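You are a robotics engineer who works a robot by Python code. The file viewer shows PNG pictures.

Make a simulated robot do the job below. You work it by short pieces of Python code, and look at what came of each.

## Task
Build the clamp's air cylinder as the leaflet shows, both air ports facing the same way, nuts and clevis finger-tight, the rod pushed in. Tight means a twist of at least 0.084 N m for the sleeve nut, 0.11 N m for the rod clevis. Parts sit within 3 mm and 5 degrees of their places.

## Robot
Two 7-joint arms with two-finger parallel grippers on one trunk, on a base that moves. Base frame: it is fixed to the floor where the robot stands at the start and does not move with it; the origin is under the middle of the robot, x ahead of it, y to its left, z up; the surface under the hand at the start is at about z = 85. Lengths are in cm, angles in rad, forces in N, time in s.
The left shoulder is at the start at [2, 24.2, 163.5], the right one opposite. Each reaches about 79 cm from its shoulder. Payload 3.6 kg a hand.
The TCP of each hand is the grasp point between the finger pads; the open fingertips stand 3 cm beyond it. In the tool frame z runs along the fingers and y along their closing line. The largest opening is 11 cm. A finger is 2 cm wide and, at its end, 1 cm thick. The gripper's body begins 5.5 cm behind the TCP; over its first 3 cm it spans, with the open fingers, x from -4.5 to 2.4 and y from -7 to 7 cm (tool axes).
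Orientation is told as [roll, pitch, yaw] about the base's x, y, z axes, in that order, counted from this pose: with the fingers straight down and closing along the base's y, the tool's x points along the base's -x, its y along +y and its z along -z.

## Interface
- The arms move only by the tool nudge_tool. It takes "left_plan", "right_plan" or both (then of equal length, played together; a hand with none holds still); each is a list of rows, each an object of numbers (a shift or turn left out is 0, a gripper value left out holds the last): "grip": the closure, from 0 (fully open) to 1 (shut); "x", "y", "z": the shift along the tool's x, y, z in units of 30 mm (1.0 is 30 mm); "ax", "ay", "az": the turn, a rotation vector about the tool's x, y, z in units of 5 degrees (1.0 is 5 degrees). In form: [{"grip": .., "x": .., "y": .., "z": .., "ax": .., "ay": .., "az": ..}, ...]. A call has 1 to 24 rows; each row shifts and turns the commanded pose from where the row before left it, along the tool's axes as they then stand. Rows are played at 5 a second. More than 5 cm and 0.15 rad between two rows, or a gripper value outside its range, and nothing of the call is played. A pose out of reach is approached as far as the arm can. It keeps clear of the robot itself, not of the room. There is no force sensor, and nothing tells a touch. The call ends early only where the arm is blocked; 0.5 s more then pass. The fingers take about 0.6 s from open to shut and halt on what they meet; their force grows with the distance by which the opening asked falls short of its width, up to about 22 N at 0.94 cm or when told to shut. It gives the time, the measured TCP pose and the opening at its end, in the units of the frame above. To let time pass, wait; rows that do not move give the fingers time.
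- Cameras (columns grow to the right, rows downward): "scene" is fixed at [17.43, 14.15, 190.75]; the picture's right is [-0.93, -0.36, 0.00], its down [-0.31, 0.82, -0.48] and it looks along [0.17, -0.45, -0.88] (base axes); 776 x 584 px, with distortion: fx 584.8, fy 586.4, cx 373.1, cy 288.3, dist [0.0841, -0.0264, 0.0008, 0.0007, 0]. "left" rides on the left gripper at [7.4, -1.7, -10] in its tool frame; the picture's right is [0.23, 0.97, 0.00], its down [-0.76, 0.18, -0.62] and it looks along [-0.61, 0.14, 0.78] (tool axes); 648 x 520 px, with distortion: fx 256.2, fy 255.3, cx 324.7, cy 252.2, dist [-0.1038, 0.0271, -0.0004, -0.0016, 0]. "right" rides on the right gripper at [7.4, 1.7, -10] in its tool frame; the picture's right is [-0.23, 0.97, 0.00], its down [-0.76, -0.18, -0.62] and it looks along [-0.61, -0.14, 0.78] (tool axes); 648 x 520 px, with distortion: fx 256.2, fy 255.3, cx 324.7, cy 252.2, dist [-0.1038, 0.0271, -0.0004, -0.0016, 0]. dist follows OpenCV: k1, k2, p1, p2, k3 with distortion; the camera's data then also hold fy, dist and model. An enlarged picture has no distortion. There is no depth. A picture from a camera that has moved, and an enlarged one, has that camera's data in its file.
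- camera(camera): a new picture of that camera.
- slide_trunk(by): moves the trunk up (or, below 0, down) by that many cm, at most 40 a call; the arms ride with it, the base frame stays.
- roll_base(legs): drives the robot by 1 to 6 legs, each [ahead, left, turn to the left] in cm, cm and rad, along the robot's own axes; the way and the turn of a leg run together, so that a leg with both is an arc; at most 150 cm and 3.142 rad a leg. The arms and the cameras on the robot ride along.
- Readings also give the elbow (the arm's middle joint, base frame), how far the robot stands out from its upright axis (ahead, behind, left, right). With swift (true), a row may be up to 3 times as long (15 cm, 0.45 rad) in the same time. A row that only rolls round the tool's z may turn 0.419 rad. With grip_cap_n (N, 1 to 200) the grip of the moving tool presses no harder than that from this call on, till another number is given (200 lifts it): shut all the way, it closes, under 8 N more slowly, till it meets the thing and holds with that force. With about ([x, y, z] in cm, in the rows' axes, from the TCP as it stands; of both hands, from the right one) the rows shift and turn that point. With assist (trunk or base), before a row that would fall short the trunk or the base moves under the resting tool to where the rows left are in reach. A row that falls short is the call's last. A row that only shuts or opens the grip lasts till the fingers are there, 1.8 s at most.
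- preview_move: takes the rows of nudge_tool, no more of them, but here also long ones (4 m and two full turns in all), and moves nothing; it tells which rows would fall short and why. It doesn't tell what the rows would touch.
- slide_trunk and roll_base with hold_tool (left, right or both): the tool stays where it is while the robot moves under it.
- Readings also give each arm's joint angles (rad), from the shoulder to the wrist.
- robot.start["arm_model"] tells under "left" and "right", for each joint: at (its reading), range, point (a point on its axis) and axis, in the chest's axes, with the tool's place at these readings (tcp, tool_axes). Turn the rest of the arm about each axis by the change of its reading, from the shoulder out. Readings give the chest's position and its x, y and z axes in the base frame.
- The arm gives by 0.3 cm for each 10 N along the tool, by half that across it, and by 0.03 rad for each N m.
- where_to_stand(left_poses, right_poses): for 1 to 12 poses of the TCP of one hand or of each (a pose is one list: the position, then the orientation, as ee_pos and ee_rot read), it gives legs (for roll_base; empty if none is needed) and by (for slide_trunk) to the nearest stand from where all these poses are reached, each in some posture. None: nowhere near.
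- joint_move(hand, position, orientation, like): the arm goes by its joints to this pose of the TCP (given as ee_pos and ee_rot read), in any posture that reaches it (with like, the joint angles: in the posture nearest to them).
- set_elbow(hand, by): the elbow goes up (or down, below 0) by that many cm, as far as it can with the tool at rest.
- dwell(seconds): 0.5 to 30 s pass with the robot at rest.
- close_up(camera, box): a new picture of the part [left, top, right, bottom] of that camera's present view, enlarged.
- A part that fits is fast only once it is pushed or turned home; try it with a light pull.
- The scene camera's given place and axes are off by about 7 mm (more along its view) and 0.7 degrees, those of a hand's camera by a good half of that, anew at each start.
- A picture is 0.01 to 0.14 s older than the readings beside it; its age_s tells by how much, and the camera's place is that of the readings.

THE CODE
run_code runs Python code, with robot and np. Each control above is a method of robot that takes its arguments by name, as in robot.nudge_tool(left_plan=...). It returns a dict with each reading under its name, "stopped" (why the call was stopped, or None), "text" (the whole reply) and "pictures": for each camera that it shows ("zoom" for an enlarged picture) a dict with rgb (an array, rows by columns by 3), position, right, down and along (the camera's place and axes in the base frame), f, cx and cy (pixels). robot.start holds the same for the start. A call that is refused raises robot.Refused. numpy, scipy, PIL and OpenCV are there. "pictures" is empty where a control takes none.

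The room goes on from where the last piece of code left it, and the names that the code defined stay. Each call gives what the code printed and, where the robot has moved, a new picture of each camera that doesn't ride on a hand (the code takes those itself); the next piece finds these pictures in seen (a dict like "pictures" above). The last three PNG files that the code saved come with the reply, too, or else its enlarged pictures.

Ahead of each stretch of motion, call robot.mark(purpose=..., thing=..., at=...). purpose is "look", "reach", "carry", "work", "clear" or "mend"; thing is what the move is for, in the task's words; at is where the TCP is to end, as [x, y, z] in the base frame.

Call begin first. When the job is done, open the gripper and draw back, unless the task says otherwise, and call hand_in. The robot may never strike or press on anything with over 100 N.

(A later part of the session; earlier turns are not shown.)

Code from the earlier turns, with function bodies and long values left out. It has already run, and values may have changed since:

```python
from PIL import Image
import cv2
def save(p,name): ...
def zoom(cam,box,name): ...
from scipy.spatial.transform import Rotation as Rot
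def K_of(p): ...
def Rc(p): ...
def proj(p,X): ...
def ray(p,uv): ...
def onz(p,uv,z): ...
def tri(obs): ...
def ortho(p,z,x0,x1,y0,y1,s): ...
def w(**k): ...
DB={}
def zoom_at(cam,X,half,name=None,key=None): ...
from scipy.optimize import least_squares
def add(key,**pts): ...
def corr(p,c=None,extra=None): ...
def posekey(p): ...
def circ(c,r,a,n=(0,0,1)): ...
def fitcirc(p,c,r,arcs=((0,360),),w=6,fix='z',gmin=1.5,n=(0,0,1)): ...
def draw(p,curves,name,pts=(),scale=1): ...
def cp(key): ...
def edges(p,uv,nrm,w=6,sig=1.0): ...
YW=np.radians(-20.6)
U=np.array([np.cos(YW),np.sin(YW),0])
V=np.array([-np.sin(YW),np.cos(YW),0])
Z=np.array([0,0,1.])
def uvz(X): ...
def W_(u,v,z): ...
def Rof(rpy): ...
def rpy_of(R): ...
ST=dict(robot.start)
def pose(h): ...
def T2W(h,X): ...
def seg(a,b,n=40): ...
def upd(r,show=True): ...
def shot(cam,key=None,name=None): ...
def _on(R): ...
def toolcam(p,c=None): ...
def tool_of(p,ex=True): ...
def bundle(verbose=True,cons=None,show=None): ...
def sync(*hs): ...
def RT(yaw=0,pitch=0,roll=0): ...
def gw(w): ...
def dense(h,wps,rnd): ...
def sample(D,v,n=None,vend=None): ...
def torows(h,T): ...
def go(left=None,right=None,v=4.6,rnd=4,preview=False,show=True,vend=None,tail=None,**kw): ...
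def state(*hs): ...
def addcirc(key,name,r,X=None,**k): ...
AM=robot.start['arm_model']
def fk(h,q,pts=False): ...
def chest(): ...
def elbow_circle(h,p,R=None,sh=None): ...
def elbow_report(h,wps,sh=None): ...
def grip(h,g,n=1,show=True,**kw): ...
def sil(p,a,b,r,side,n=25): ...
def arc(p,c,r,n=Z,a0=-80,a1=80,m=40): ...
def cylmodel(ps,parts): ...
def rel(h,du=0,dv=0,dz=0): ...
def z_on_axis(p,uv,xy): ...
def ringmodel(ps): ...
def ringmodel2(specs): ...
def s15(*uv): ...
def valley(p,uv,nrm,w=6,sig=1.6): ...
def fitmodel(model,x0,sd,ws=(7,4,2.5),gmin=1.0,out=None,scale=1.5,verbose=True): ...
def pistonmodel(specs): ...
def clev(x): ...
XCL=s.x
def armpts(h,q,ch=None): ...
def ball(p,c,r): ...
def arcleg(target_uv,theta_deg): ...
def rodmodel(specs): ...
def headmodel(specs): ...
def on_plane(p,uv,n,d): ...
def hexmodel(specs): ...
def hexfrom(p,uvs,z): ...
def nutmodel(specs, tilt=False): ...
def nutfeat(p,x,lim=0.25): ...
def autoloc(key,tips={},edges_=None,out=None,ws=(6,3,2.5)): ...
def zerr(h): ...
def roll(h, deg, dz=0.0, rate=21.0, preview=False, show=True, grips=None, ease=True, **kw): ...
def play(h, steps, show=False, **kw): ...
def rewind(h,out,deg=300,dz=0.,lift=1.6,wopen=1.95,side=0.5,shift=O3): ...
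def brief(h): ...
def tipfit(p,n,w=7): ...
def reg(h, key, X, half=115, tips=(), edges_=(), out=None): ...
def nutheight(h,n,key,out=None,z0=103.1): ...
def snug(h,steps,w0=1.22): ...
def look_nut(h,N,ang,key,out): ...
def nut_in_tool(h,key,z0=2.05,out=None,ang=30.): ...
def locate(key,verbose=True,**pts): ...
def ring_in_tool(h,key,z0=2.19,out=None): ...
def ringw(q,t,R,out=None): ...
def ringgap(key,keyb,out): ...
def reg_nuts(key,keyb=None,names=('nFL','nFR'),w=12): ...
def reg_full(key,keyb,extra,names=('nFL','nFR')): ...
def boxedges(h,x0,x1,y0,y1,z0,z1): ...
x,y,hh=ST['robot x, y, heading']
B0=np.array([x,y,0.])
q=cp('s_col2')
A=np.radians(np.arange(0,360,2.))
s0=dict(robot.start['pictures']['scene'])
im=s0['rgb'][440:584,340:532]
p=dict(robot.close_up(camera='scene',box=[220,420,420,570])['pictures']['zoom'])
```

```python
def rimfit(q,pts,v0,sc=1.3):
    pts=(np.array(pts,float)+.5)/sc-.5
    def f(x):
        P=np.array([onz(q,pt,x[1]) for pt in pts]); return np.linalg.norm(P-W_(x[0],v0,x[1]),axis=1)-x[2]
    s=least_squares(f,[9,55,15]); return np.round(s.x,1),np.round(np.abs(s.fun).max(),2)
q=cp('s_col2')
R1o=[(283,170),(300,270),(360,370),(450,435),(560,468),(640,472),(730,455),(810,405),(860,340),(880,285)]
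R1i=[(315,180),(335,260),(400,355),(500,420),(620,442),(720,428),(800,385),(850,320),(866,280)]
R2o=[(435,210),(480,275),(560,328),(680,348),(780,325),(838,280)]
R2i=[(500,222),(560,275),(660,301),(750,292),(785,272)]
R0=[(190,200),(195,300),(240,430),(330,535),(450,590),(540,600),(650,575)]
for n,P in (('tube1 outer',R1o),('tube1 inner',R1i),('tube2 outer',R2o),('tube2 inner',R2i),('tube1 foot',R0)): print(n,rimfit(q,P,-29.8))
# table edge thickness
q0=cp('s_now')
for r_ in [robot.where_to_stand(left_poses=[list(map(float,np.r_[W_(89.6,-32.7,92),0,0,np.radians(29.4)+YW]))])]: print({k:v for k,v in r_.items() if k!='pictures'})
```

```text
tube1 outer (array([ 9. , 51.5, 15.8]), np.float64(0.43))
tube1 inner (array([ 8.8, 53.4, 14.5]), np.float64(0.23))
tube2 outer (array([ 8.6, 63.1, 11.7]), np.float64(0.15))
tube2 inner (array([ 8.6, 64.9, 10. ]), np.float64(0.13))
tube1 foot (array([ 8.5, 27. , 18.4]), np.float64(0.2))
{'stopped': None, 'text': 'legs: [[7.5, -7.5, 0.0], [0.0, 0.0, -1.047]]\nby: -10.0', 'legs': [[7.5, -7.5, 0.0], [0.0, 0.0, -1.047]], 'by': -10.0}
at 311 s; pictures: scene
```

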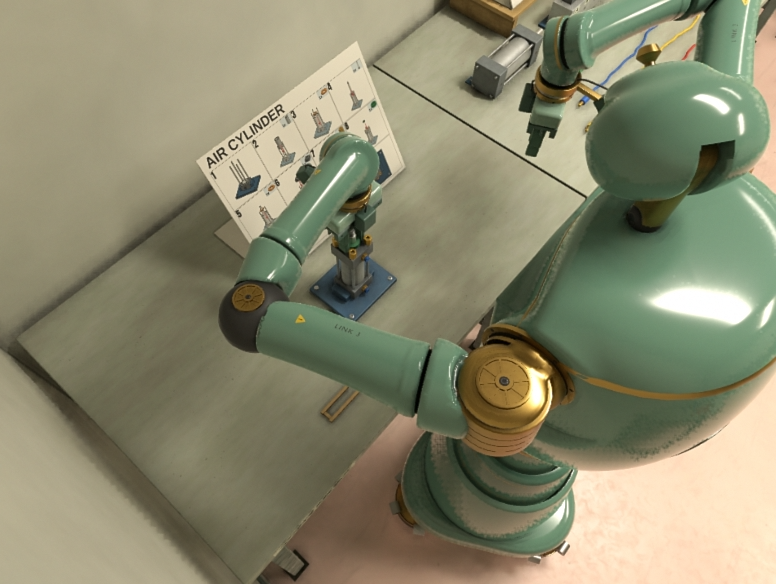

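```python
RNG=np.array(AM['left']['range'])
def chest_at(u,v,th,z):
    bow=np.radians(np.interp(z,[127.4,150,163],[4.56,1,0])); fw=np.interp(z,[127.4,150,163],[2.75,0.6,0])
    Rz=Rot.from_euler('z',YW+np.radians(th)).as_matrix(); return W_(u,v,z)+Rz[:,0]*fw,Rz@Rot.from_euler('y',bow).as_matrix()
def ik(h,ch,p,R,sw,q0=None,tries=1):
    c,C=ch; sh=c+C@np.array(AM[h]['point'][1]); d,r,cc,n=elbow_circle(h,p,R,sh)
    up=Z-n*n[2]; up/=np.linalg.norm(up); side=np.cross(up,n)*(1 if h=='left' else -1)
    E=cc+r*(np.cos(np.radians(sw))*side+np.sin(np.radians(sw))*up)
    def f(q):
        P,t,Rt=armpts(h,q,ch); return np.r_[t-p,Rot.from_matrix(Rt@R.T).as_rotvec()*20,(P[3]-E)*0.2]
    best=None; rs=np.random.RandomState(0)
    for k in range(tries):
        s0=np.clip((q0 if q0 is not None else np.array([0.8,1.0,-1.8,1.0,1.5,-1.3,1.0]))+(rs.randn(7)*0.5 if k else 0),RNG[:,0]+.01,RNG[:,1]-.01)
        s=least_squares(f,s0,bounds=(RNG[:,0],RNG[:,1]),max_nfev=60)
        if best is None or s.cost<best.cost: best=s
        if best.cost<1e-3: break
    P,t,Rt=armpts(h,best.x,ch); return best.x,P,np.sqrt(2*best.cost),d
def board_clear(P):
    e,w=P[3],P[5]; a=np.array([e@U,e[2]]); b=np.array([w@U,w[2]]); t=np.linspace(0,1,50)[:,None]; L=a+t*(b-a); return np.linalg.norm(L-[79.2,112],axis=1).min(),np.degrees(np.arctan2(a[1]-b[1],b[0]-a[0]))
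PC=W_(89.6,-32.73,92); RC=RT(29.4)
for th,vb in ((-65,-36),(-75,-33),(-85,-30),(-95,-28)):
    for z in (128,136,142):
        ch=chest_at(15.5,vb,th,z)
        for sw in (0,45,80):
            q,P,e,d=ik('left',ch,PC,RC,sw,tries=2); print(th,z,sw,'d %.1f err %.2f'%(d,e),np.round(q,2),'clear %.1f slope %.0f'%board_clear(P),'elbow',uvz(P[3]))
```

```text
-65 128 0 d 53.0 err 0.00 [-0.27  1.28  0.18  1.19  1.84 -1.56  1.67] clear 2.5 slope 19 elbow [ 66.57 -17.12 119.  ]
-65 128 45 d 53.0 err 0.57 [ 1.98  1.53 -2.57  1.17  2.19 -1.15  1.5 ] clear 5.5 slope 37 elbow [ 69.06 -19.96 126.45]
-65 128 80 d 53.0 err 2.11 [ 1.92  1.48 -2.57  1.12  2.27 -1.14  1.46] clear 5.8 slope 37 elbow [ 69.49 -21.27 126.67]
-65 136 0 d 56.4 err 0.00 [ 0.11  1.16 -0.26  0.91  1.74 -1.38  1.49] clear 3.8 slope 27 elbow [ 66.2  -20.51 122.89]
-65 136 45 d 56.4 err 0.00 [ 1.04  1.34 -1.87  0.91  2.34 -0.96  1.29] clear 6.3 slope 43 elbow [ 69.3  -23.83 129.62]
-65 136 80 d 56.4 err 0.57 [ 1.44  1.24 -2.57  0.9   2.72 -0.83  1.1 ] clear 6.8 slope 46 elbow [ 70.   -26.98 131.3 ]
-65 142 0 d 59.6 err 0.01 [ 0.42  1.   -0.59  0.5   1.75 -1.23  1.23] clear 4.6 slope 32 elbow [ 65.61 -26.21 125.85]
-65 142 45 d 59.6 err 0.01 [ 0.74  1.08 -1.63  0.5   2.48 -1.    1.1 ] clear 5.6 slope 38 elbow [ 67.2  -27.7  128.65]
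-65 142 80 d 59.6 err 0.23 [ 0.91  1.05 -2.13  0.5   2.86 -0.92  0.99] clear 5.9 slope 40 elbow [ 67.58 -29.12 129.46]
-75 128 0 d 52.3 err 0.00 [ 2.37  1.99 -2.43  1.23  1.83 -1.56  1.67] clear 2.5 slope 19 elbow [ 66.6  -17.07 118.99]
-75 128 45 d 52.3 err 0.00 [ 0.9   1.73 -1.66  1.23  2.31 -0.99  1.41] clear 6.3 slope 42 elbow [ 69.87 -21.55 129.  ]
-75 128 80 d 52.3 err 0.33 [-0.41  1.85 -0.79  1.24  2.86 -0.74  1.03] clear 7.2 slope 49 elbow [ 70.9  -28.03 132.62]
-75 136 0 d 55.6 err 0.00 [-0.39  1.11  0.27  0.98  1.72 -1.38  1.51] clear 3.9 slope 27 elbow [ 66.42 -20.09 122.88]
-75 136 45 d 55.6 err 0.00 [-0.14  1.46 -0.68  0.98  2.3  -0.93  1.31] clear 6.6 slope 44 elbow [ 69.93 -23.64 130.21]
-75 136 80 d 55.6 err 0.53 [ 1.4   1.43 -2.57  0.97  2.74 -0.77  1.07] clear 7.2 slope 48 elbow [ 70.87 -27.53 132.22]
-75 142 0 d 58.7 err 0.01 [-0.04  1.04 -0.1   0.65  1.71 -1.23  1.3 ] clear 4.7 slope 32 elbow [ 66.09 -24.62 125.83]
-75 142 45 d 58.7 err 0.00 [ 0.29  1.24 -1.15  0.65  2.4  -0.93  1.15] clear 6.2 slope 42 elbow [ 68.5  -26.75 129.9 ]
-75 142 80 d 58.7 err 0.26 [ 0.69  1.24 -1.93  0.65  2.86 -0.82  0.97] clear 6.6 slope 45 elbow [ 69.19 -29.17 131.23]
-85 128 0 d 52.4 err 0.00 [ 2.16  2.15 -2.19  1.23  1.83 -1.56  1.65] clear 2.4 slope 19 elbow [ 66.18 -17.71 118.99]
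-85 128 45 d 52.4 err 0.00 [ 1.32  1.9  -2.09  1.23  2.31 -0.99  1.38] clear 6.2 slope 42 elbow [ 69.55 -22.09 128.98]
-85 128 80 d 52.4 err 0.33 [ 0.35  1.82 -1.57  1.24  2.86 -0.74  1.01] clear 7.1 slope 49 elbow [ 70.74 -28.52 132.59]
-85 136 0 d 55.6 err 0.00 [-0.69  1.    0.61  0.99  1.72 -1.38  1.49] clear 3.8 slope 27 elbow [ 66.16 -20.57 122.88]
-85 136 45 d 55.6 err 1.21 [ 1.32  1.61 -2.57  1.03  2.84 -0.69  0.98] clear 7.3 slope 51 elbow [ 71.05 -28.7  133.44]
-85 136 80 d 55.6 err 0.35 [ 1.3   1.59 -2.57  1.02  2.86 -0.7   0.97] clear 7.3 slope 50 elbow [ 71.08 -29.18 133.27]
-85 142 0 d 58.6 err 0.00 [-0.38  0.99  0.29  0.67  1.7  -1.24  1.29] clear 4.7 slope 32 elbow [ 66.02 -24.83 125.82]
-85 142 45 d 58.6 err 0.00 [-0.31  1.23 -0.51  0.67  2.38 -0.92  1.14] clear 6.3 slope 42 elbow [ 68.63 -27.01 130.13]
-85 142 80 d 58.6 err 0.26 [ 0.06  1.32 -1.28  0.68  2.86 -0.8   0.95] clear 6.7 slope 46 elbow [ 69.43 -29.63 131.55]
-95 128 0 d 53.2 err 0.00 [ 2.05  2.33 -2.05  1.18  1.84 -1.56  1.57] clear 2.3 slope 18 elbow [ 65.12 -19.5  119.  ]
-95 128 45 d 53.2 err 0.00 [ 1.47  2.09 -2.25  1.18  2.34 -1.02  1.31] clear 5.9 slope 40 elbow [ 68.47 -23.53 128.52]
-95 128 80 d 53.2 err 0.38 [ 0.99  1.93 -2.22  1.18  2.86 -0.78  0.97] clear 6.8 slope 47 elbow [ 69.81 -29.31 131.89]
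-95 136 0 d 56.2 err 3.91 [ 1.24  1.8  -2.57  1.14  2.86 -0.59  0.93] clear 7.1 slope 53 elbow [ 70.44 -30.71 135.72]
-95 136 45 d 56.2 err 2.73 [ 1.23  1.79 -2.57  1.14  2.86 -0.58  0.93] clear 7.1 slope 54 elbow [ 70.46 -30.87 135.69]
-95 136 80 d 56.2 err 2.26 [ 1.21  1.78 -2.57  1.14  2.86 -0.58  0.94] clear 7.0 slope 54 elbow [ 70.5  -31.29 135.59]
-95 142 0 d 59.0 err 0.01 [-0.59  0.9   0.58  0.6   1.72 -1.23  1.2 ] clear 4.6 slope 32 elbow [ 65.42 -26.94 125.83]
-95 142 45 d 59.0 err 0.01 [-0.69  1.11 -0.1   0.6   2.42 -0.95  1.06] clear 6.0 slope 40 elbow [ 67.71 -28.7  129.52]
-95 142 80 d 59.0 err 0.26 [-0.59  1.22 -0.57  0.61  2.86 -0.85  0.9 ] clear 6.4 slope 43 elbow [ 68.45 -30.74 130.68]
at 311 s; pictures: none, as the robot has not moved
```

```python
def jac(h,q):
    m=AM[h]; R=np.eye(3); t=np.zeros(3); P=[]; A_=[]
    for i in range(7):
        a=np.array(m['axis'][i]); a=a/np.linalg.norm(a); p=np.array(m['point'][i]); P.append(R@p+t); A_.append(R@a)
        Ri=Rot.from_rotvec(a*(q[i]-m['at'][i])).as_matrix(); t=R@(p-Ri@p)+t; R=R@Ri
    tp=R@np.array(m['tcp'])+t; Rt=R@np.array(m['tool_axes']).T
    return tp,Rt,np.array([np.r_[np.cross(a,tp-p),a] for a,p in zip(A_,P)]).T
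def track(h,q,seq,w=np.ones(7)):
    # seq: list of (chest, p, R)
    q=np.array(q,float); out=[]
    for (c,C),p,R in seq:
        pl=C.T@(p-c); Rl=C.T@R
        for it in range(6):
            t,Rt,J=jac(h,q); e=np.r_[pl-t,Rot.from_matrix(Rl@Rt.T).as_rotvec()]
            S_=np.diag([.01]*3+[1]*3); J=S_@J; e=S_@e; Wi=np.diag(1/w)
            q=q+Wi@J.T@np.linalg.solve(J@Wi@J.T+1e-7*np.eye(6),e)
        out.append(q.copy())
    return np.array(out)
ch=chest()
q0=[1.21,-0.06,-1.1,1.35,1.96,-2.46,-2.59]; P,t,R=armpts('right',q0,ch)
seq=[(ch,t,R@Rot.from_rotvec([0,0,np.radians(a)]).as_matrix()) for a in np.linspace(0,300,40)]
print(np.round(track('right',q0,seq)[-1],2),'seen [1.77 -0.01 -1.86 1.35 2.22 -1.57 2.27]')
def lin(ch,a,b,n=30):
    (p0,R0),(p1,R1)=a,b; dv=Rot.from_matrix(R0.T@R1).as_rotvec(); return [(ch,p0+s*(p1-p0),R0@Rot.from_rotvec(dv*s).as_matrix()) for s in np.linspace(0,1,n)]
q0=[1.14,0.86,-1.4,1.16,1.77,-1.47,-2.4]; P,t,R=armpts('left',q0,ch)
print(np.round(track('left',q0,lin(ch,(t,R),(W_(58,2,101),R))+lin(ch,(W_(58,2,101),R),(W_(52.44,-22.8,109.43),R)))[-1],2),'seen [1.68 0.44 -1.57 1.79 2.22 -1.92 -1.17]')
q0=[1.86,-0.05,-1.99,1.35,2.31,-1.43,2.84]; P,t,R=armpts('right',q0,ch)
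wp=[(t,R),(W_(52.5,-36,111.5),RT(0)),(W_(45.5,-63,102),RT(66)),(W_(43.35,-70.3,93),RT(100))]
print(np.round(track('right',q0,sum([lin(ch,a,b) for a,b in zip(wp,wp[1:])],[]))[-1],2),'seen [1.23 1.39 -1.64 2.0 1.68 -1.39 -0.68]')
```

```text
[ 1.78 -0.01 -1.88  1.35  2.24 -1.55  2.25] seen [1.77 -0.01 -1.86 1.35 2.22 -1.57 2.27]
[ 1.68  0.43 -1.57  1.78  2.22 -1.93 -1.16] seen [1.68 0.44 -1.57 1.79 2.22 -1.92 -1.17]
[ 1.27  1.39 -1.67  2.    1.69 -1.39 -0.69] seen [1.23 1.39 -1.64 2.0 1.68 -1.39 -0.68]
at 311 s; pictures: none, as the robot has not moved
```

```python
def basepath(b0,b1,z,n=30):
    # true arc between stands (u,v,theta)
    d=np.array(b1[:2])-b0[:2]; th=np.radians(b1[2]-b0[2]); o=[]
    rot=lambda a:np.array([[np.cos(a),-np.sin(a)],[np.sin(a),np.cos(a)]])
    vel=rot(-th/2)@d/np.sinc(th/2/np.pi)
    for s in np.linspace(0,1,n):
        p=np.array(b0[:2])+rot(th*s/2)@vel*s*np.sinc(th*s/2/np.pi); o.append((p[0],p[1],b0[2]+np.degrees(th)*s))
    return o
def poly(ch,wp): return sum([lin(ch,a,b,20) for a,b in zip(wp,wp[1:])],[])
def rehearse(H,yH,stand,z,verbose=True,ret=True):
    ch0=chest(); q=np.array(ST['left_joint angles']); P,t,R=armpts('left',q,ch0); b0=(8.85,-29.8,-0.66); log=[]
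    def run(name,seq,q):
        Q=track('left',q,seq); PP=[armpts('left',a,s[0])[0] for a,s in zip(Q,seq)]
        mg=np.minimum(Q-RNG[:,0],RNG[:,1]-Q); cl=min(board_clear(P_)[0] for P_ in PP)
        log.append('%s q %s margin %.2f(j%d) j2max %.2f clear %.1f slope %.0f elbow %s maxv %.0f maxu %.0f'%(name,np.round(Q[-1],2),mg.min(),mg.min(0).argmin()+1,Q[:,1].max(),cl,board_clear(PP[-1])[1],uvz(PP[-1][3]),max(P_[3]@V for P_ in PP),max(P_[3]@U for P_ in PP)))
        return Q[-1]
    q=run('A',poly(ch0,[(t,R),(t+Z*5.5,RT(200)),(H,RT(yH))]),q)
    H2=H+Z*(z-127.4)
    q=run('B',[(chest_at(*b0,zz),H+Z*(zz-127.4),RT(yH)) for zz in np.linspace(127.4,z,10)],q)
    q=run('C',[(chest_at(*b,z),H2,RT(yH)) for b in basepath(b0,stand,z)],q)
    ch=chest_at(*stand,z); HV=W_(89.6,-32.7,117.5)
    q=run('D',poly(ch,[(H2,RT(yH)),(W_(78,-29,123),RT((yH+389.4)/2)),(HV,RC)]),q)
    q=run('E',poly(ch,[(HV,RC),(PC,RC)]),q)
    if ret:
        q=run('F',poly(ch,[(PC,RC),(W_(89.3,-32.7,122),RC),(W_(66,-25,123),RT(0))]),q)
        q=run('G',[(chest_at(*b,z),W_(66,-25,123),RT(0)) for b in basepath(stand,b0,z)],q)
        chf=chest_at(*b0,z); q=run('H',poly(chf,[(W_(66,-25,123),RT(0)),(W_(52.4,-22.7,113),RT(0))]),q)
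    if verbose: print('\n'.join(log))
    return log
for stand,z in (((15.5,-33,-75),141),((15.5,-35,-68),139),((15.5,-30,-85),141)):
    print(stand,z); rehearse(W_(64,-24,111),270,stand,z)
```

```text
(15.5, -33, -75) 141
A q [ 1.84  0.19 -1.81  1.15  2.37 -1.76 -0.1 ] margin 0.50(j5) j2max 0.44 clear 23.6 slope 7 elbow [ 44.55  -2.67 132.33] maxv 5 maxu 45
B q [ 1.79  0.16 -1.81  1.06  2.38 -1.78 -0.14] margin 0.49(j5) j2max 0.20 clear 23.6 slope 6 elbow [ 43.46  -3.7  145.67] maxv -3 maxu 45
C q [ 1.98  2.66 -1.47  2.48  2.68 -2.65  0.64] margin -0.10(j2) j2max 2.66 clear 32.1 slope -40 elbow [ 49.71  -1.76 131.78] maxv 4 maxu 57
D q [ 2.04  1.95 -1.92  1.38  2.04 -1.94  1.91] margin -0.10(j2) j2max 2.66 clear 24.4 slope -0 elbow [ 66.8  -14.86 136.37] maxv -2 maxu 67
E q [ 3.04  2.05 -3.27  0.72  1.77 -1.22  1.34] margin -0.70(j3) j2max 2.05 clear 4.8 slope 33 elbow [ 66.55 -23.64 125.97] maxv -15 maxu 68
F q [ 1.81  2.62 -1.54  2.42  2.35 -2.23  1.9 ] margin -0.70(j3) j2max 2.62 clear 4.8 slope -22 elbow [ 50.79  -1.12 135.96] maxv -1 maxu 69
G q [ 1.66  0.08 -1.63  0.87  2.25 -1.89  1.41] margin -0.05(j2) j2max 2.62 clear 32.8 slope 1 elbow [ 43.85  -6.36 142.2 ] maxv 3 maxu 58
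H q [ 1.54  0.41 -1.76  1.69  1.97 -1.63  1.8 ] margin 0.48(j2) j2max 0.41 clear 32.0 slope 32 elbow [ 42.34   3.71 138.28] maxv 4 maxu 44
(15.5, -35, -68) 139
A q [ 1.84  0.19 -1.81  1.15  2.37 -1.76 -0.1 ] margin 0.50(j5) j2max 0.44 clear 23.6 slope 7 elbow [ 44.55  -2.67 132.33] maxv 5 maxu 45
B q [ 1.79  0.17 -1.81  1.08  2.37 -1.77 -0.13] margin 0.49(j5) j2max 0.20 clear 23.6 slope 6 elbow [ 43.63  -3.53 143.72] maxv -3 maxu 45
C q [ 2.    2.52 -1.53  2.47  2.65 -2.61  0.64] margin 0.04(j4) j2max 2.52 clear 31.5 slope -40 elbow [ 50.23  -1.24 130.18] maxv 4 maxu 56
D q [ 1.9   1.77 -1.85  1.35  2.12 -1.89  1.89] margin 0.04(j4) j2max 2.52 clear 24.8 slope 2 elbow [ 66.96 -14.66 137.14] maxv -1 maxu 67
E q [ 1.16  1.23 -2.37  0.79  2.81 -0.81  1.03] margin 0.05(j5) j2max 1.77 clear 6.8 slope 46 elbow [ 69.72 -28.04 131.52] maxv -15 maxu 70
F q [ 1.88  2.44 -1.51  2.4   2.51 -2.39  2.05] margin 0.05(j5) j2max 2.44 clear 6.8 slope -32 elbow [ 52.02  -1.19 133.3 ] maxv -1 maxu 70
G q [ 1.72  0.08 -1.66  0.88  2.31 -1.91  1.42] margin 0.11(j4) j2max 2.44 clear 32.2 slope -1 elbow [ 43.94  -6.25 141.71] maxv 3 maxu 58
H q [ 1.62  0.41 -1.79  1.71  2.02 -1.62  1.8 ] margin 0.49(j2) j2max 0.41 clear 32.0 slope 32 elbow [ 42.6    3.82 138.23] maxv 4 maxu 44
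(15.5, -30, -85) 141
A q [ 1.84  0.19 -1.81  1.15  2.37 -1.76 -0.1 ] margin 0.50(j5) j2max 0.44 clear 23.6 slope 7 elbow [ 44.55  -2.67 132.33] maxv 5 maxu 45
B q [ 1.79  0.16 -1.81  1.06  2.38 -1.78 -0.14] margin 0.49(j5) j2max 0.20 clear 23.6 slope 6 elbow [ 43.46  -3.7  145.67] maxv -3 maxu 45
C q [ 1.97  2.87 -1.38  2.47  2.72 -2.69  0.63] margin -0.30(j2) j2max 2.87 clear 31.3 slope -39 elbow [ 48.62  -2.76 131.32] maxv 4 maxu 58
D q [ 2.04  2.15 -1.78  1.39  2.01 -2.06  1.93] margin -0.30(j2) j2max 2.87 clear 23.4 slope -5 elbow [ 66.27 -15.69 134.3 ] maxv -3 maxu 66
E q [ 2.77  2.23 -2.59  0.74  1.5  -1.38  1.34] margin -0.03(j3) j2max 2.23 clear 3.8 slope 27 elbow [ 64.91 -24.13 123.44] maxv -16 maxu 66
F q [ 1.82  2.83 -1.49  2.42  2.37 -2.29  1.89] margin -0.27(j2) j2max 2.83 clear 3.8 slope -23 elbow [ 49.69  -2.1  135.08] maxv -2 maxu 67
G q [ 1.67  0.08 -1.65  0.87  2.26 -1.88  1.4 ] margin -0.27(j2) j2max 2.83 clear 32.7 slope 1 elbow [ 43.84  -6.37 142.36] maxv 3 maxu 59
H q [ 1.55  0.4  -1.78  1.69  1.97 -1.61  1.79] margin 0.48(j2) j2max 0.40 clear 32.0 slope 33 elbow [ 42.38   3.65 138.59] maxv 4 maxu 44
at 311 s; pictures: none, as the robot has not moved
```

```python
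import itertools,time
def lin(ch,a,b,n=30):
    (p0,R0),(p1,R1)=a,b; dv=Rot.from_matrix(R0.T@R1).as_rotvec(); return [(ch,p0+s*(p1-p0),R0@Rot.from_rotvec(dv*s).as_matrix()) for s in np.linspace(0,1,n)]
AX=np.array([np.array(a)/np.linalg.norm(a) for a in AM['left']['axis']]); PT=np.array(AM['left']['point']); AT=np.array(AM['left']['at']); TC=np.array(AM['left']['tcp']); TA=np.array(AM['left']['tool_axes']).T
KK=[np.array([[0,-a[2],a[1]],[a[2],0,-a[0]],[-a[1],a[0],0]]) for a in AX]; KK2=[k@k for k in KK]; I3=np.eye(3)
def jl(q):
    R=I3; t=np.zeros(3); P=np.empty((7,3)); A_=np.empty((7,3))
    for i in range(7):
        P[i]=R@PT[i]+t; A_[i]=R@AX[i]; a=q[i]-AT[i]; Ri=I3+np.sin(a)*KK[i]+(1-np.cos(a))*KK2[i]; t=R@(PT[i]-Ri@PT[i])+t; R=R@Ri
    tp=R@TC+t; return tp,R@TA,np.r_[np.cross(A_,tp-P).T*.01,A_.T],P
def trk(q,seq,its=2):
    Q=[];PP=[];err=0
    for (c,C),p,R in seq:
        pl=C.T@(p-c); Rl=C.T@R
        for it in range(its):
            t,Rt,J,P=jl(q); M=Rl@Rt.T; e=np.r_[(pl-t)*.01,.5*(M[2,1]-M[1,2]),.5*(M[0,2]-M[2,0]),.5*(M[1,0]-M[0,1])]
            q=q+J.T@np.linalg.solve(J@J.T+1e-6*np.eye(6),e)
        Q.append(q); PP.append(c+P@C.T)
    return np.array(Q),np.array(PP)
def swivel(q,ch,dz):
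    z0=(ch[0]+ch[1]@jl(q)[3][3])[2]
    for i in range(200):
        t,Rt,J,P=jl(q); z=(ch[0]+ch[1]@P[3])[2]
        if abs(z-z0)>=abs(dz): break
        n=np.linalg.svd(J)[2][-1]; z2=(ch[0]+ch[1]@jl(q+1e-3*n)[3][3])[2]
        if abs(z2-z)<1e-4: break
        q2=q+0.02*n*np.sign((z2-z)*dz); q=trk(q2,[(ch,ch[0]+ch[1]@t,ch[1]@Rt)])[0][-1]
    return q
def reh2(H,yH,stand,z,el=0,verbose=False,HR=None,yR=0):
    ch0=chest(); q=np.array(ST['left_joint angles']); P,t,R=armpts('left',q,ch0); b0=(8.85,-29.8,-0.66); S={}
    def run(name,seq,q):
        Q,PP=trk(q,seq); mg=np.minimum(Q-RNG[:,0],RNG[:,1]-Q); S[name]=(mg.min(),np.abs(Q[:,1]-np.pi/2).min(),board_clear(PP[-1])[0],np.abs(np.diff(Q,axis=0)).sum(0).max())
        if verbose: print('%s q %s margin %.2f(j%d) j2max %.2f clear %.1f slope %.0f elbow %s maxv %.0f'%(name,np.round(Q[-1],2),mg.min(),mg.min(0).argmin()+1,Q[:,1].max(),min(board_clear(P_)[0] for P_ in PP),board_clear(PP[-1])[1],uvz(PP[-1][3]),(PP[:,3]@V).max()))
        return Q[-1]
    pl=lambda ch,wp:sum([lin(ch,a,b,8) for a,b in zip(wp,wp[1:])],[])
    q=run('A',pl(ch0,[(t,R),(t+Z*5.5,RT(200)),(H,RT(yH))]),q); H2=H+Z*(z-127.4)
    q=run('B',[(chest_at(*b0,zz),H+Z*(zz-127.4),RT(yH)) for zz in np.linspace(127.4,z,2)],q)
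    q=run('C',[(chest_at(*b,z),H2,RT(yH)) for b in basepath(b0,stand,z,16)],q)
    ch=chest_at(*stand,z); HV=W_(89.6,-32.7,117.5)
    q=run('D',pl(ch,[(H2,RT(yH)),(W_(79,-30.5,121),RT((yH+389.4)/2+15)),(HV,RC)]),q)
    if el: q=swivel(q,ch,el)
    q=run('E',lin(ch,(HV,RC),(PC,RC),16),q)
    if HR is not None:
        q=run('F',pl(ch,[(PC,RC),(W_(89.3,-32.7,107),RC),(W_(89,-32.7,122),RC),(HR,RT(yR))]),q)
        q=run('G',[(chest_at(*b,z),HR,RT(yR)) for b in basepath(stand,b0,z,16)],q)
        q=run('H',lin(chest_at(*b0,z),(HR,RT(yR)),(W_(52.4,-22.7,113),RT(yR)),10),q)
    return S
t0=time.time(); res=[]
for th,vb,z in itertools.product((-55,-62,-70),(-36,-30,-24),(133,137,141)):
    ch=chest_at(15.5,vb,th,z); d=elbow_circle('left',PC,RC,ch[0]+ch[1]@PT[1])[0]
    if d>59: continue
    for H in ((62,-34,110),(56,-40,110)):
        S=reh2(W_(*H),270,(15.5,vb,th),z)
        print(th,vb,z,H,'d %.1f'%d,'margin %.2f sing C %.2f D %.2f E %.2f clear %.1f'%(min(s[0] for s in S.values()),S['C'][1],S['D'][1],S['E'][1],S['E'][2]))
print(time.time()-t0)
```

```text
-55 -36 133 (62, -34, 110) d 56.8 margin 0.06 sing C 0.06 D 0.00 E 0.17 clear 5.6
-55 -36 133 (56, -40, 110) d 56.8 margin -0.03 sing C 0.15 D 0.00 E 0.21 clear 5.8
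-55 -36 137 (62, -34, 110) d 58.7 margin 0.07 sing C 0.05 D 0.01 E 0.20 clear 5.5
-55 -36 137 (56, -40, 110) d 58.7 margin -0.02 sing C 0.16 D 0.01 E 0.24 clear 5.7
-55 -30 133 (62, -34, 110) d 57.8 margin 0.15 sing C 0.06 D 0.00 E 0.36 clear 5.4
-55 -30 133 (56, -40, 110) d 57.8 margin 0.07 sing C 0.43 D 0.07 E 0.41 clear 5.6
-62 -36 133 (62, -34, 110) d 55.5 margin -0.01 sing C 0.06 D 0.05 E 0.00 clear 6.1
-62 -36 133 (56, -40, 110) d 55.5 margin -0.12 sing C 0.05 D 0.06 E 0.00 clear 6.4
-62 -36 137 (62, -34, 110) d 57.4 margin -0.00 sing C 0.07 D 0.05 E 0.00 clear 6.4
-62 -36 137 (56, -40, 110) d 57.4 margin -0.11 sing C 0.07 D 0.06 E 0.00 clear 6.5
-62 -30 133 (62, -34, 110) d 56.3 margin 0.07 sing C 0.05 D 0.01 E 0.09 clear 6.0
-62 -30 133 (56, -40, 110) d 56.3 margin 0.02 sing C 0.19 D 0.01 E 0.12 clear 6.3
-62 -30 137 (62, -34, 110) d 58.2 margin 0.08 sing C 0.03 D 0.01 E 0.12 clear 6.0
-62 -30 137 (56, -40, 110) d 58.2 margin 0.02 sing C 0.20 D 0.01 E 0.15 clear 6.1
-62 -24 133 (62, -34, 110) d 57.7 margin 0.19 sing C 0.07 D 0.00 E 0.29 clear 5.7
-62 -24 133 (56, -40, 110) d 57.7 margin 0.04 sing C 0.44 D 0.02 E 0.34 clear 5.9
-70 -36 133 (62, -34, 110) d 54.5 margin -0.14 sing C 0.02 D 0.28 E 0.03 clear 6.8
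-70 -36 133 (56, -40, 110) d 54.5 margin -0.34 sing C 0.04 D 0.29 E 0.29 clear 3.7
-70 -36 137 (62, -34, 110) d 56.4 margin -0.73 sing C 0.03 D 0.30 E 0.03 clear 4.0
-70 -36 137 (56, -40, 110) d 56.4 margin -0.28 sing C 0.02 D 0.34 E 0.34 clear 2.7
-70 -36 141 (62, -34, 110) d 58.5 margin -0.64 sing C 0.05 D 0.33 E 0.32 clear 4.1
-70 -36 141 (56, -40, 110) d 58.5 margin -0.25 sing C 0.01 D 0.42 E 0.42 clear 3.0
-70 -30 133 (62, -34, 110) d 55.0 margin -0.01 sing C 0.04 D 0.15 E 0.02 clear 6.6
-70 -30 133 (56, -40, 110) d 55.0 margin -0.31 sing C 0.05 D 0.17 E 0.04 clear 6.8
-70 -30 137 (62, -34, 110) d 56.9 margin -0.01 sing C 0.05 D 0.16 E 0.01 clear 6.8
-70 -30 137 (56, -40, 110) d 56.9 margin -0.91 sing C 0.06 D 0.16 E 0.08 clear 4.3
-70 -30 141 (62, -34, 110) d 59.0 margin -0.22 sing C 0.07 D 0.17 E 0.01 clear 6.3
-70 -30 141 (56, -40, 110) d 59.0 margin -0.71 sing C 0.08 D 0.14 E 0.24 clear 3.9
-70 -24 133 (62, -34, 110) d 56.1 margin 0.09 sing C 0.08 D 0.00 E 0.00 clear 6.4
-70 -24 133 (56, -40, 110) d 56.1 margin -0.04 sing C 0.16 D 0.00 E 0.00 clear 6.6
-70 -24 137 (62, -34, 110) d 57.9 margin 0.10 sing C 0.06 D 0.01 E 0.01 clear 6.3
-70 -24 137 (56, -40, 110) d 57.9 margin -0.10 sing C 0.17 D 0.01 E 0.01 clear 6.4
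2.1074161529541016
at 311 s; pictures: none, as the robot has not moved
```

```python
for ub,th,vb,z in itertools.product((15.5,14.5),(-58,-64,-70),(-32,-27,-22),(127.4,)):
    ch=chest_at(ub,vb,th,z); d=elbow_circle('left',PC,RC,ch[0]+ch[1]@PT[1])[0]
    for H in ((64,-30,116),):
        S=reh2(W_(*H),270,(ub,vb,th),z,HR=W_(64,-30,121),yR=0)
        print(ub,th,vb,z,H,'d %.1f'%d,'margins',[round(s[0],2) for s in S.values()],'clear %.1f'%S['E'][2],'travel',[round(s[3],1) for s in S.values()][2:5])
```

```text
15.5 -58 -32 127.4 (64, -30, 116) d 54.4 margins [np.float64(0.34), np.float64(0.34), np.float64(-0.07), np.float64(-0.07), np.float64(0.47), np.float64(-0.4), np.float64(-0.4), np.float64(0.21)] clear 5.0 travel [np.float64(1.9), np.float64(1.2), np.float64(1.0)]
15.5 -58 -27 127.4 (64, -30, 116) d 55.5 margins [np.float64(0.34), np.float64(0.34), np.float64(0.18), np.float64(0.18), np.float64(0.31), np.float64(-0.07), np.float64(-0.07), np.float64(0.16)] clear 5.3 travel [np.float64(1.7), np.float64(1.2), np.float64(0.8)]
15.5 -58 -22 127.4 (64, -30, 116) d 57.1 margins [np.float64(0.34), np.float64(0.34), np.float64(0.27), np.float64(0.16), np.float64(0.16), np.float64(0.05), np.float64(0.05), np.float64(0.12)] clear 5.1 travel [np.float64(1.4), np.float64(1.2), np.float64(0.7)]
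15.5 -64 -32 127.4 (64, -30, 116) d 53.3 margins [np.float64(0.34), np.float64(0.34), np.float64(-0.26), np.float64(-0.26), np.float64(0.47), np.float64(-0.37), np.float64(-0.37), np.float64(0.37)] clear 5.2 travel [np.float64(2.0), np.float64(1.2), np.float64(1.2)]
15.5 -64 -27 127.4 (64, -30, 116) d 54.2 margins [np.float64(0.34), np.float64(0.34), np.float64(-0.08), np.float64(-0.08), np.float64(0.44), np.float64(-0.37), np.float64(-0.37), np.float64(0.26)] clear 5.3 travel [np.float64(1.9), np.float64(1.2), np.float64(1.1)]
15.5 -64 -22 127.4 (64, -30, 116) d 55.5 margins [np.float64(0.34), np.float64(0.34), np.float64(0.2), np.float64(0.17), np.float64(0.3), np.float64(-0.07), np.float64(-0.07), np.float64(0.18)] clear 5.5 travel [np.float64(1.7), np.float64(1.2), np.float64(0.9)]
15.5 -70 -32 127.4 (64, -30, 116) d 52.5 margins [np.float64(0.34), np.float64(0.34), np.float64(-0.35), np.float64(-0.35), np.float64(0.2), np.float64(-0.27), np.float64(-0.27), np.float64(0.29)] clear 5.2 travel [np.float64(2.2), np.float64(1.1), np.float64(1.3)]
15.5 -70 -27 127.4 (64, -30, 116) d 53.2 margins [np.float64(0.34), np.float64(0.34), np.float64(-0.26), np.float64(-0.26), np.float64(0.38), np.float64(-0.34), np.float64(-0.34), np.float64(0.37)] clear 5.5 travel [np.float64(2.0), np.float64(1.1), np.float64(1.2)]
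15.5 -70 -22 127.4 (64, -30, 116) d 54.3 margins [np.float64(0.34), np.float64(0.34), np.float64(-0.09), np.float64(-0.09), np.float64(0.41), np.float64(-0.34), np.float64(-0.34), np.float64(0.3)] clear 5.6 travel [np.float64(1.9), np.float64(1.2), np.float64(1.1)]
14.5 -58 -32 127.4 (64, -30, 116) d 55.4 margins [np.float64(0.34), np.float64(0.34), np.float64(-0.04), np.float64(-0.04), np.float64(0.49), np.float64(-0.4), np.float64(-0.4), np.float64(0.18)] clear 4.7 travel [np.float64(1.9), np.float64(1.2), np.float64(1.0)]
14.5 -58 -27 127.4 (64, -30, 116) d 56.5 margins [np.float64(0.34), np.float64(0.34), np.float64(0.21), np.float64(0.21), np.float64(0.32), np.float64(-0.06), np.float64(-0.06), np.float64(0.15)] clear 4.9 travel [np.float64(1.7), np.float64(1.2), np.float64(0.8)]
14.5 -58 -22 127.4 (64, -30, 116) d 58.0 margins [np.float64(0.34), np.float64(0.34), np.float64(0.31), np.float64(0.17), np.float64(0.17), np.float64(0.05), np.float64(0.05), np.float64(0.12)] clear 4.6 travel [np.float64(1.5), np.float64(1.3), np.float64(0.7)]
14.5 -64 -32 127.4 (64, -30, 116) d 54.3 margins [np.float64(0.34), np.float64(0.34), np.float64(-0.24), np.float64(-0.24), np.float64(0.49), np.float64(-0.37), np.float64(-0.37), np.float64(0.37)] clear 5.0 travel [np.float64(2.0), np.float64(1.2), np.float64(1.2)]
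14.5 -64 -27 127.4 (64, -30, 116) d 55.1 margins [np.float64(0.34), np.float64(0.34), np.float64(-0.06), np.float64(-0.06), np.float64(0.47), np.float64(-0.37), np.float64(-0.37), np.float64(0.24)] clear 5.0 travel [np.float64(1.9), np.float64(1.2), np.float64(1.0)]
14.5 -64 -22 127.4 (64, -30, 116) d 56.5 margins [np.float64(0.34), np.float64(0.34), np.float64(0.21), np.float64(0.19), np.float64(0.31), np.float64(-0.07), np.float64(-0.07), np.float64(0.17)] clear 5.1 travel [np.float64(1.7), np.float64(1.2), np.float64(0.8)]
14.5 -70 -32 127.4 (64, -30, 116) d 53.5 margins [np.float64(0.34), np.float64(0.34), np.float64(-0.32), np.float64(-0.32), np.float64(0.25), np.float64(-0.27), np.float64(-0.27), np.float64(0.34)] clear 5.1 travel [np.float64(2.2), np.float64(1.2), np.float64(1.3)]
14.5 -70 -27 127.4 (64, -30, 116) d 54.1 margins [np.float64(0.34), np.float64(0.34), np.float64(-0.24), np.float64(-0.24), np.float64(0.43), np.float64(-0.33), np.float64(-0.33), np.float64(0.37)] clear 5.3 travel [np.float64(2.0), np.float64(1.2), np.float64(1.2)]
14.5 -70 -22 127.4 (64, -30, 116) d 55.2 margins [np.float64(0.34), np.float64(0.34), np.float64(-0.07), np.float64(-0.07), np.float64(0.44), np.float64(-0.34), np.float64(-0.34), np.float64(0.29)] clear 5.2 travel [np.float64(1.9), np.float64(1.2), np.float64(1.1)]
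at 311 s; pictures: none, as the robot has not moved
```

```python
def board_clear(P):
    e,w=P[4],P[5]; a=np.array([e@U,e[2]]); b=np.array([w@U,w[2]]); t=np.linspace(0,1,50)[:,None]; L=a+t*(b-a); return np.linalg.norm(L-[79.2,112],axis=1).min(),np.degrees(np.arctan2(a[1]-b[1],b[0]-a[0]))
A=np.radians(np.arange(0,360,6.))
for h,nm in (('left','a.png'),('right','b.png')):
    P,t,R=armpts(h,ST[h+'_joint angles']); P=P+(pose(h)[0]-t); ax=(P[4]-P[5])/np.linalg.norm(P[4]-P[5])
    p=zoom_at('scene',P[5]+ax*6,95,None,'s_fa'+h); q=cp('s_fa'+h)
    n=np.cross(ax,P[5]-q['position']); n/=np.linalg.norm(n); vdir=(P[5]-q['position'])/np.linalg.norm(P[5]-q['position'])
    cur=[np.linspace(P[5]+n*r*s,P[4]+n*r*s,80) for r in (3,4) for s in (-1,1)]+[circ(P[5],5,A,vdir),np.linspace(P[5],P[4],21)]
    draw(q,cur,nm,scale=1.3)
for z in (127.4,134,137):
  for th,vb in ((-60,-26),(-64,-24),(-62,-29)):
    S=reh2(W_(64,-33,116+127.4-z),270,(15.5,vb,th),z,HR=W_(65,-33,120),yR=0); ch=chest_at(15.5,vb,th,z); d=elbow_circle('left',PC,RC,ch[0]+ch[1]@PT[1])[0]
    print(z,th,vb,'d %.1f'%d,'margins',np.round([s[0] for s in S.values()],2),'clear %.1f'%S['E'][2])
```

```text
127.4 -60 -26 d 55.3 margins [0.28 0.28 0.23 0.21 0.24 0.13 0.13 0.15] clear 6.3
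127.4 -64 -24 d 55.0 margins [0.28 0.28 0.22 0.13 0.26 0.05 0.05 0.18] clear 6.4
127.4 -62 -29 d 54.2 margins [ 0.28  0.28  0.07  0.02  0.36 -0.13 -0.13  0.2 ] clear 6.1
134 -60 -26 d 58.0 margins [0.3  0.28 0.21 0.21 0.35 0.26 0.22 0.22] clear 6.4
134 -64 -24 d 57.7 margins [0.3  0.28 0.2  0.2  0.35 0.25 0.23 0.23] clear 6.6
134 -62 -29 d 56.9 margins [0.3  0.28 0.13 0.13 0.4  0.18 0.18 0.23] clear 6.7
137 -60 -26 d 59.5 margins [0.3  0.27 0.22 0.22 0.35 0.26 0.22 0.22] clear 5.9
137 -64 -24 d 59.1 margins [0.3  0.27 0.21 0.21 0.35 0.25 0.22 0.22] clear 6.3
137 -62 -29 d 58.3 margins [0.3  0.27 0.14 0.14 0.4  0.18 0.18 0.23] clear 6.6
at 311 s; pictures: a.png, b.png
```

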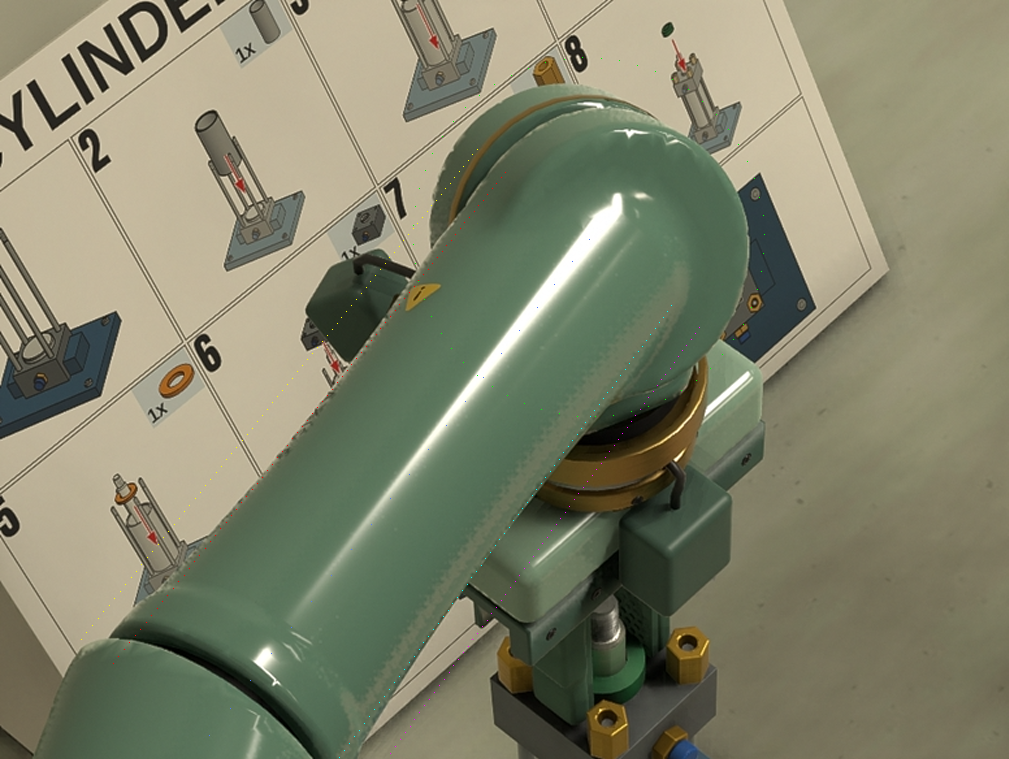

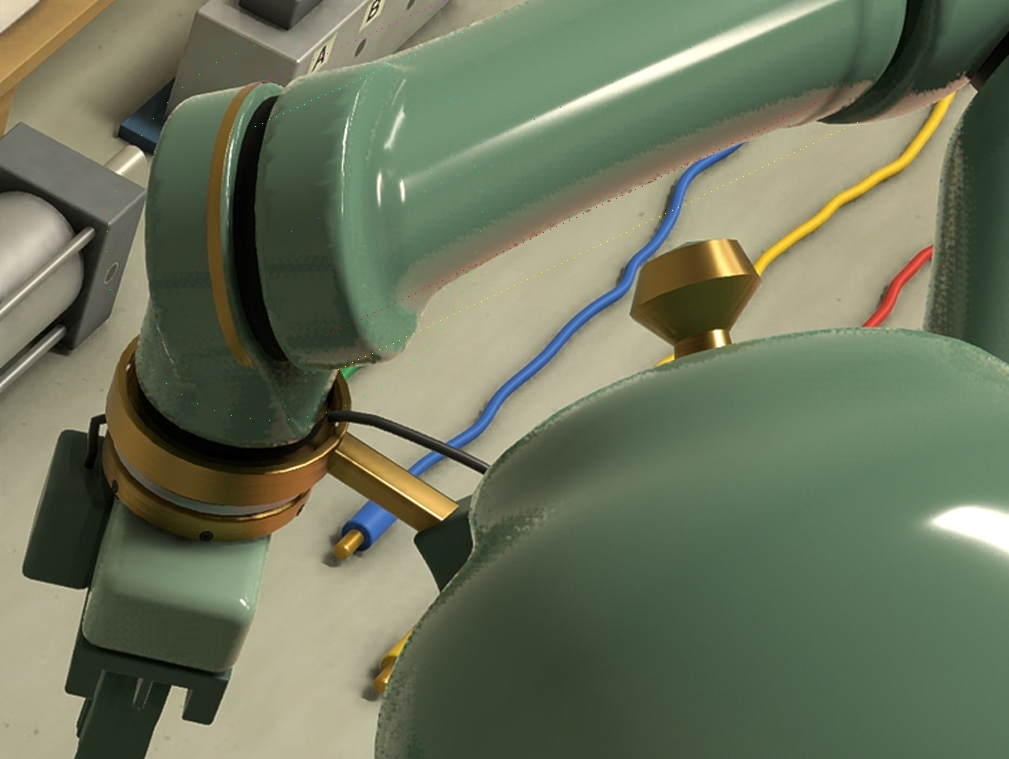

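```python
A=np.radians(np.arange(0,360,3.))
q=cp('l_now'); draw(q,[circ(B0+Z*zz,10,A) for zz in (65,75,85,93)]+[np.linspace(W_(28.4,-60,85.05),W_(28.4,0,85.05),100)],'a.png',scale=1.6)
p=shot('left','l_full'); q=cp('l_full'); draw(q,[circ(B0+Z*zz,10,A) for zz in (65,75,85,93)]+[np.linspace(W_(28.4,-60,85.05),W_(28.4,0,85.05),100)],'b.png',scale=1.6)
p=shot('right','r_full','c.png')
```

```text
at 311 s; pictures: a.png, b.png, c.png
```

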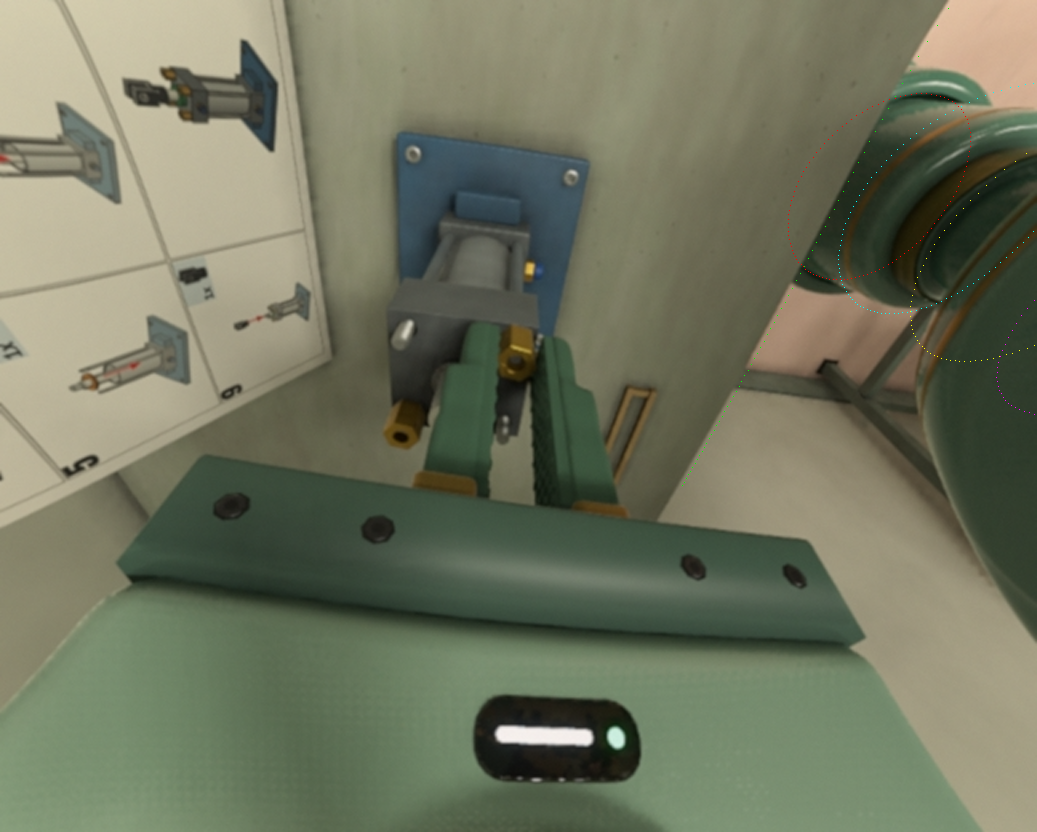

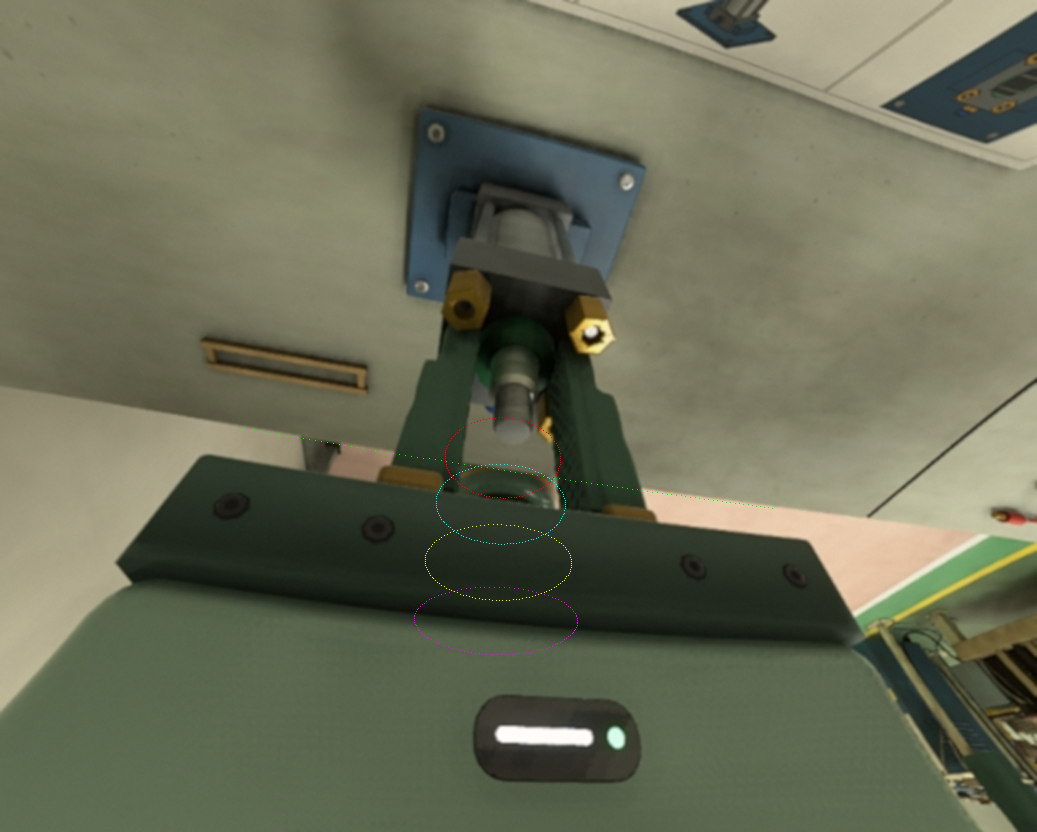

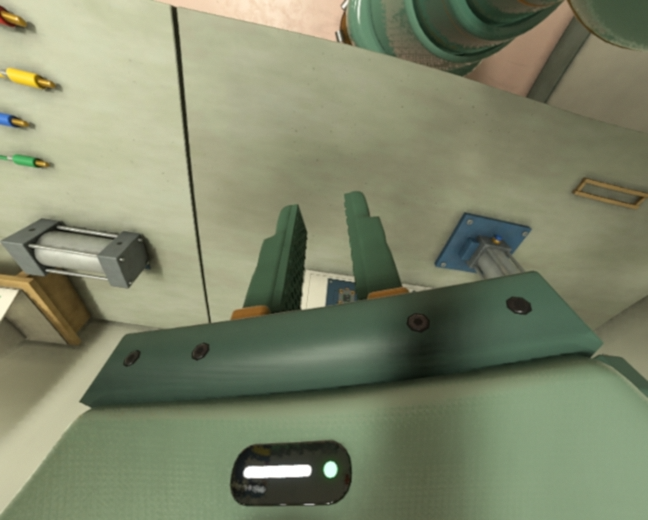

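```python
q=cp('l_now')
for pt in [(850,270),(880,300),(915,308),(935,305),(922,340),(917,400),(930,470),(955,545),(1000,610),(1030,636)]:
    uv=(np.array(pt)+.5)/1.6-.5; X=onz(q,uv,60.); o=q['position']; d=(X-o)/np.linalg.norm(X-o)
    s=((B0-o)[:2]@d[:2])/(d[:2]@d[:2]); Pn=o+s*d; print(pt,'r %.1f z %.1f'%(np.linalg.norm((Pn-B0)[:2]),Pn[2]),uvz(Pn))
best=[]
for ub,th,vb in itertools.product((15,15.5),(-50,-54,-58,-62),(-30,-27,-24)):
    for H in ((64,-33,116),(62,-37,116)):
        S=reh2(W_(*H),270,(ub,vb,th),127.4,HR=W_(H[0],H[1],119),yR=0); ch=chest_at(ub,vb,th,127.4); d=elbow_circle('left',PC,RC,ch[0]+ch[1]@PT[1])[0]
        best.append((min(s[0] for s in S.values()),ub,th,vb,H,round(d,1),round(S['E'][2],1),np.round([s[0] for s in S.values()],2)))
for b in sorted(best,key=lambda b:-b[0])[:16]: print(b[1:])
```

```text
(850, 270) r 7.5 z 69.9 [ 10.62 -22.48  69.86]
(880, 300) r 8.5 z 76.4 [ 11.06 -21.55  76.39]
(915, 308) r 7.5 z 80.1 [ 10.63 -22.46  80.07]
(935, 305) r 6.5 z 81.3 [ 10.23 -23.41  81.28]
(922, 340) r 9.5 z 83.5 [ 11.52 -20.67  83.54]
(917, 400) r 13.6 z 88.8 [ 13.95 -17.2   88.75]
(930, 470) r 16.8 z 95.1 [ 16.37 -14.8   95.08]
(955, 545) r 19.0 z 100.9 [ 18.38 -13.31 100.88]
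(1000, 610) r 19.8 z 105.0 [ 19.06 -12.88 105.02]
(1030, 636) r 19.6 z 106.4 [ 18.93 -12.95 106.41]
(15, -62, -24, (64, -33, 116), np.float64(55.9), np.float64(6.2), array([0.28, 0.28, 0.26, 0.22, 0.23, 0.16, 0.16, 0.18]))
(15.5, -62, -24, (64, -33, 116), np.float64(55.4), np.float64(6.4), array([0.28, 0.28, 0.24, 0.21, 0.22, 0.16, 0.16, 0.18]))
(15, -58, -27, (64, -33, 116), np.float64(56.0), np.float64(6.0), array([0.28, 0.28, 0.25, 0.24, 0.23, 0.15, 0.15, 0.17]))
(15.5, -58, -27, (64, -33, 116), np.float64(55.5), np.float64(6.2), array([0.28, 0.28, 0.23, 0.23, 0.23, 0.15, 0.15, 0.17]))
(15, -58, -30, (62, -37, 116), np.float64(55.3), np.float64(6.1), array([0.18, 0.19, 0.19, 0.17, 0.18, 0.14, 0.16, 0.16]))
(15.5, -58, -30, (62, -37, 116), np.float64(54.8), np.float64(6.3), array([0.18, 0.19, 0.19, 0.16, 0.17, 0.14, 0.16, 0.16]))
(15, -54, -30, (64, -33, 116), np.float64(56.3), np.float64(5.8), array([0.28, 0.28, 0.25, 0.23, 0.23, 0.14, 0.14, 0.16]))
(15.5, -54, -30, (64, -33, 116), np.float64(55.8), np.float64(6.0), array([0.28, 0.28, 0.23, 0.23, 0.23, 0.14, 0.14, 0.16]))
(15, -62, -27, (62, -37, 116), np.float64(55.1), np.float64(6.3), array([0.18, 0.19, 0.19, 0.11, 0.16, 0.15, 0.16, 0.16]))
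(15.5, -62, -27, (62, -37, 116), np.float64(54.6), np.float64(6.5), array([0.18, 0.19, 0.19, 0.1 , 0.15, 0.14, 0.16, 0.16]))
(15, -50, -30, (64, -33, 116), np.float64(57.4), np.float64(5.5), array([0.28, 0.28, 0.28, 0.16, 0.16, 0.07, 0.08, 0.13]))
(15.5, -50, -30, (64, -33, 116), np.float64(56.9), np.float64(5.7), array([0.28, 0.28, 0.28, 0.16, 0.16, 0.07, 0.08, 0.13]))
(15, -54, -27, (64, -33, 116), np.float64(57.1), np.float64(5.8), array([0.28, 0.28, 0.28, 0.16, 0.16, 0.07, 0.08, 0.14]))
(15.5, -54, -27, (64, -33, 116), np.float64(56.6), np.float64(6.0), array([0.28, 0.28, 0.28, 0.15, 0.15, 0.07, 0.08, 0.14]))
(15, -58, -24, (64, -33, 116), np.float64(56.9), np.float64(6.0), array([0.28, 0.28, 0.28, 0.15, 0.15, 0.07, 0.08, 0.15]))
(15.5, -58, -24, (64, -33, 116), np.float64(56.4), np.float64(6.2), array([0.28, 0.28, 0.28, 0.15, 0.15, 0.06, 0.09, 0.15]))
at 311 s; pictures: none, as the robot has not moved
```

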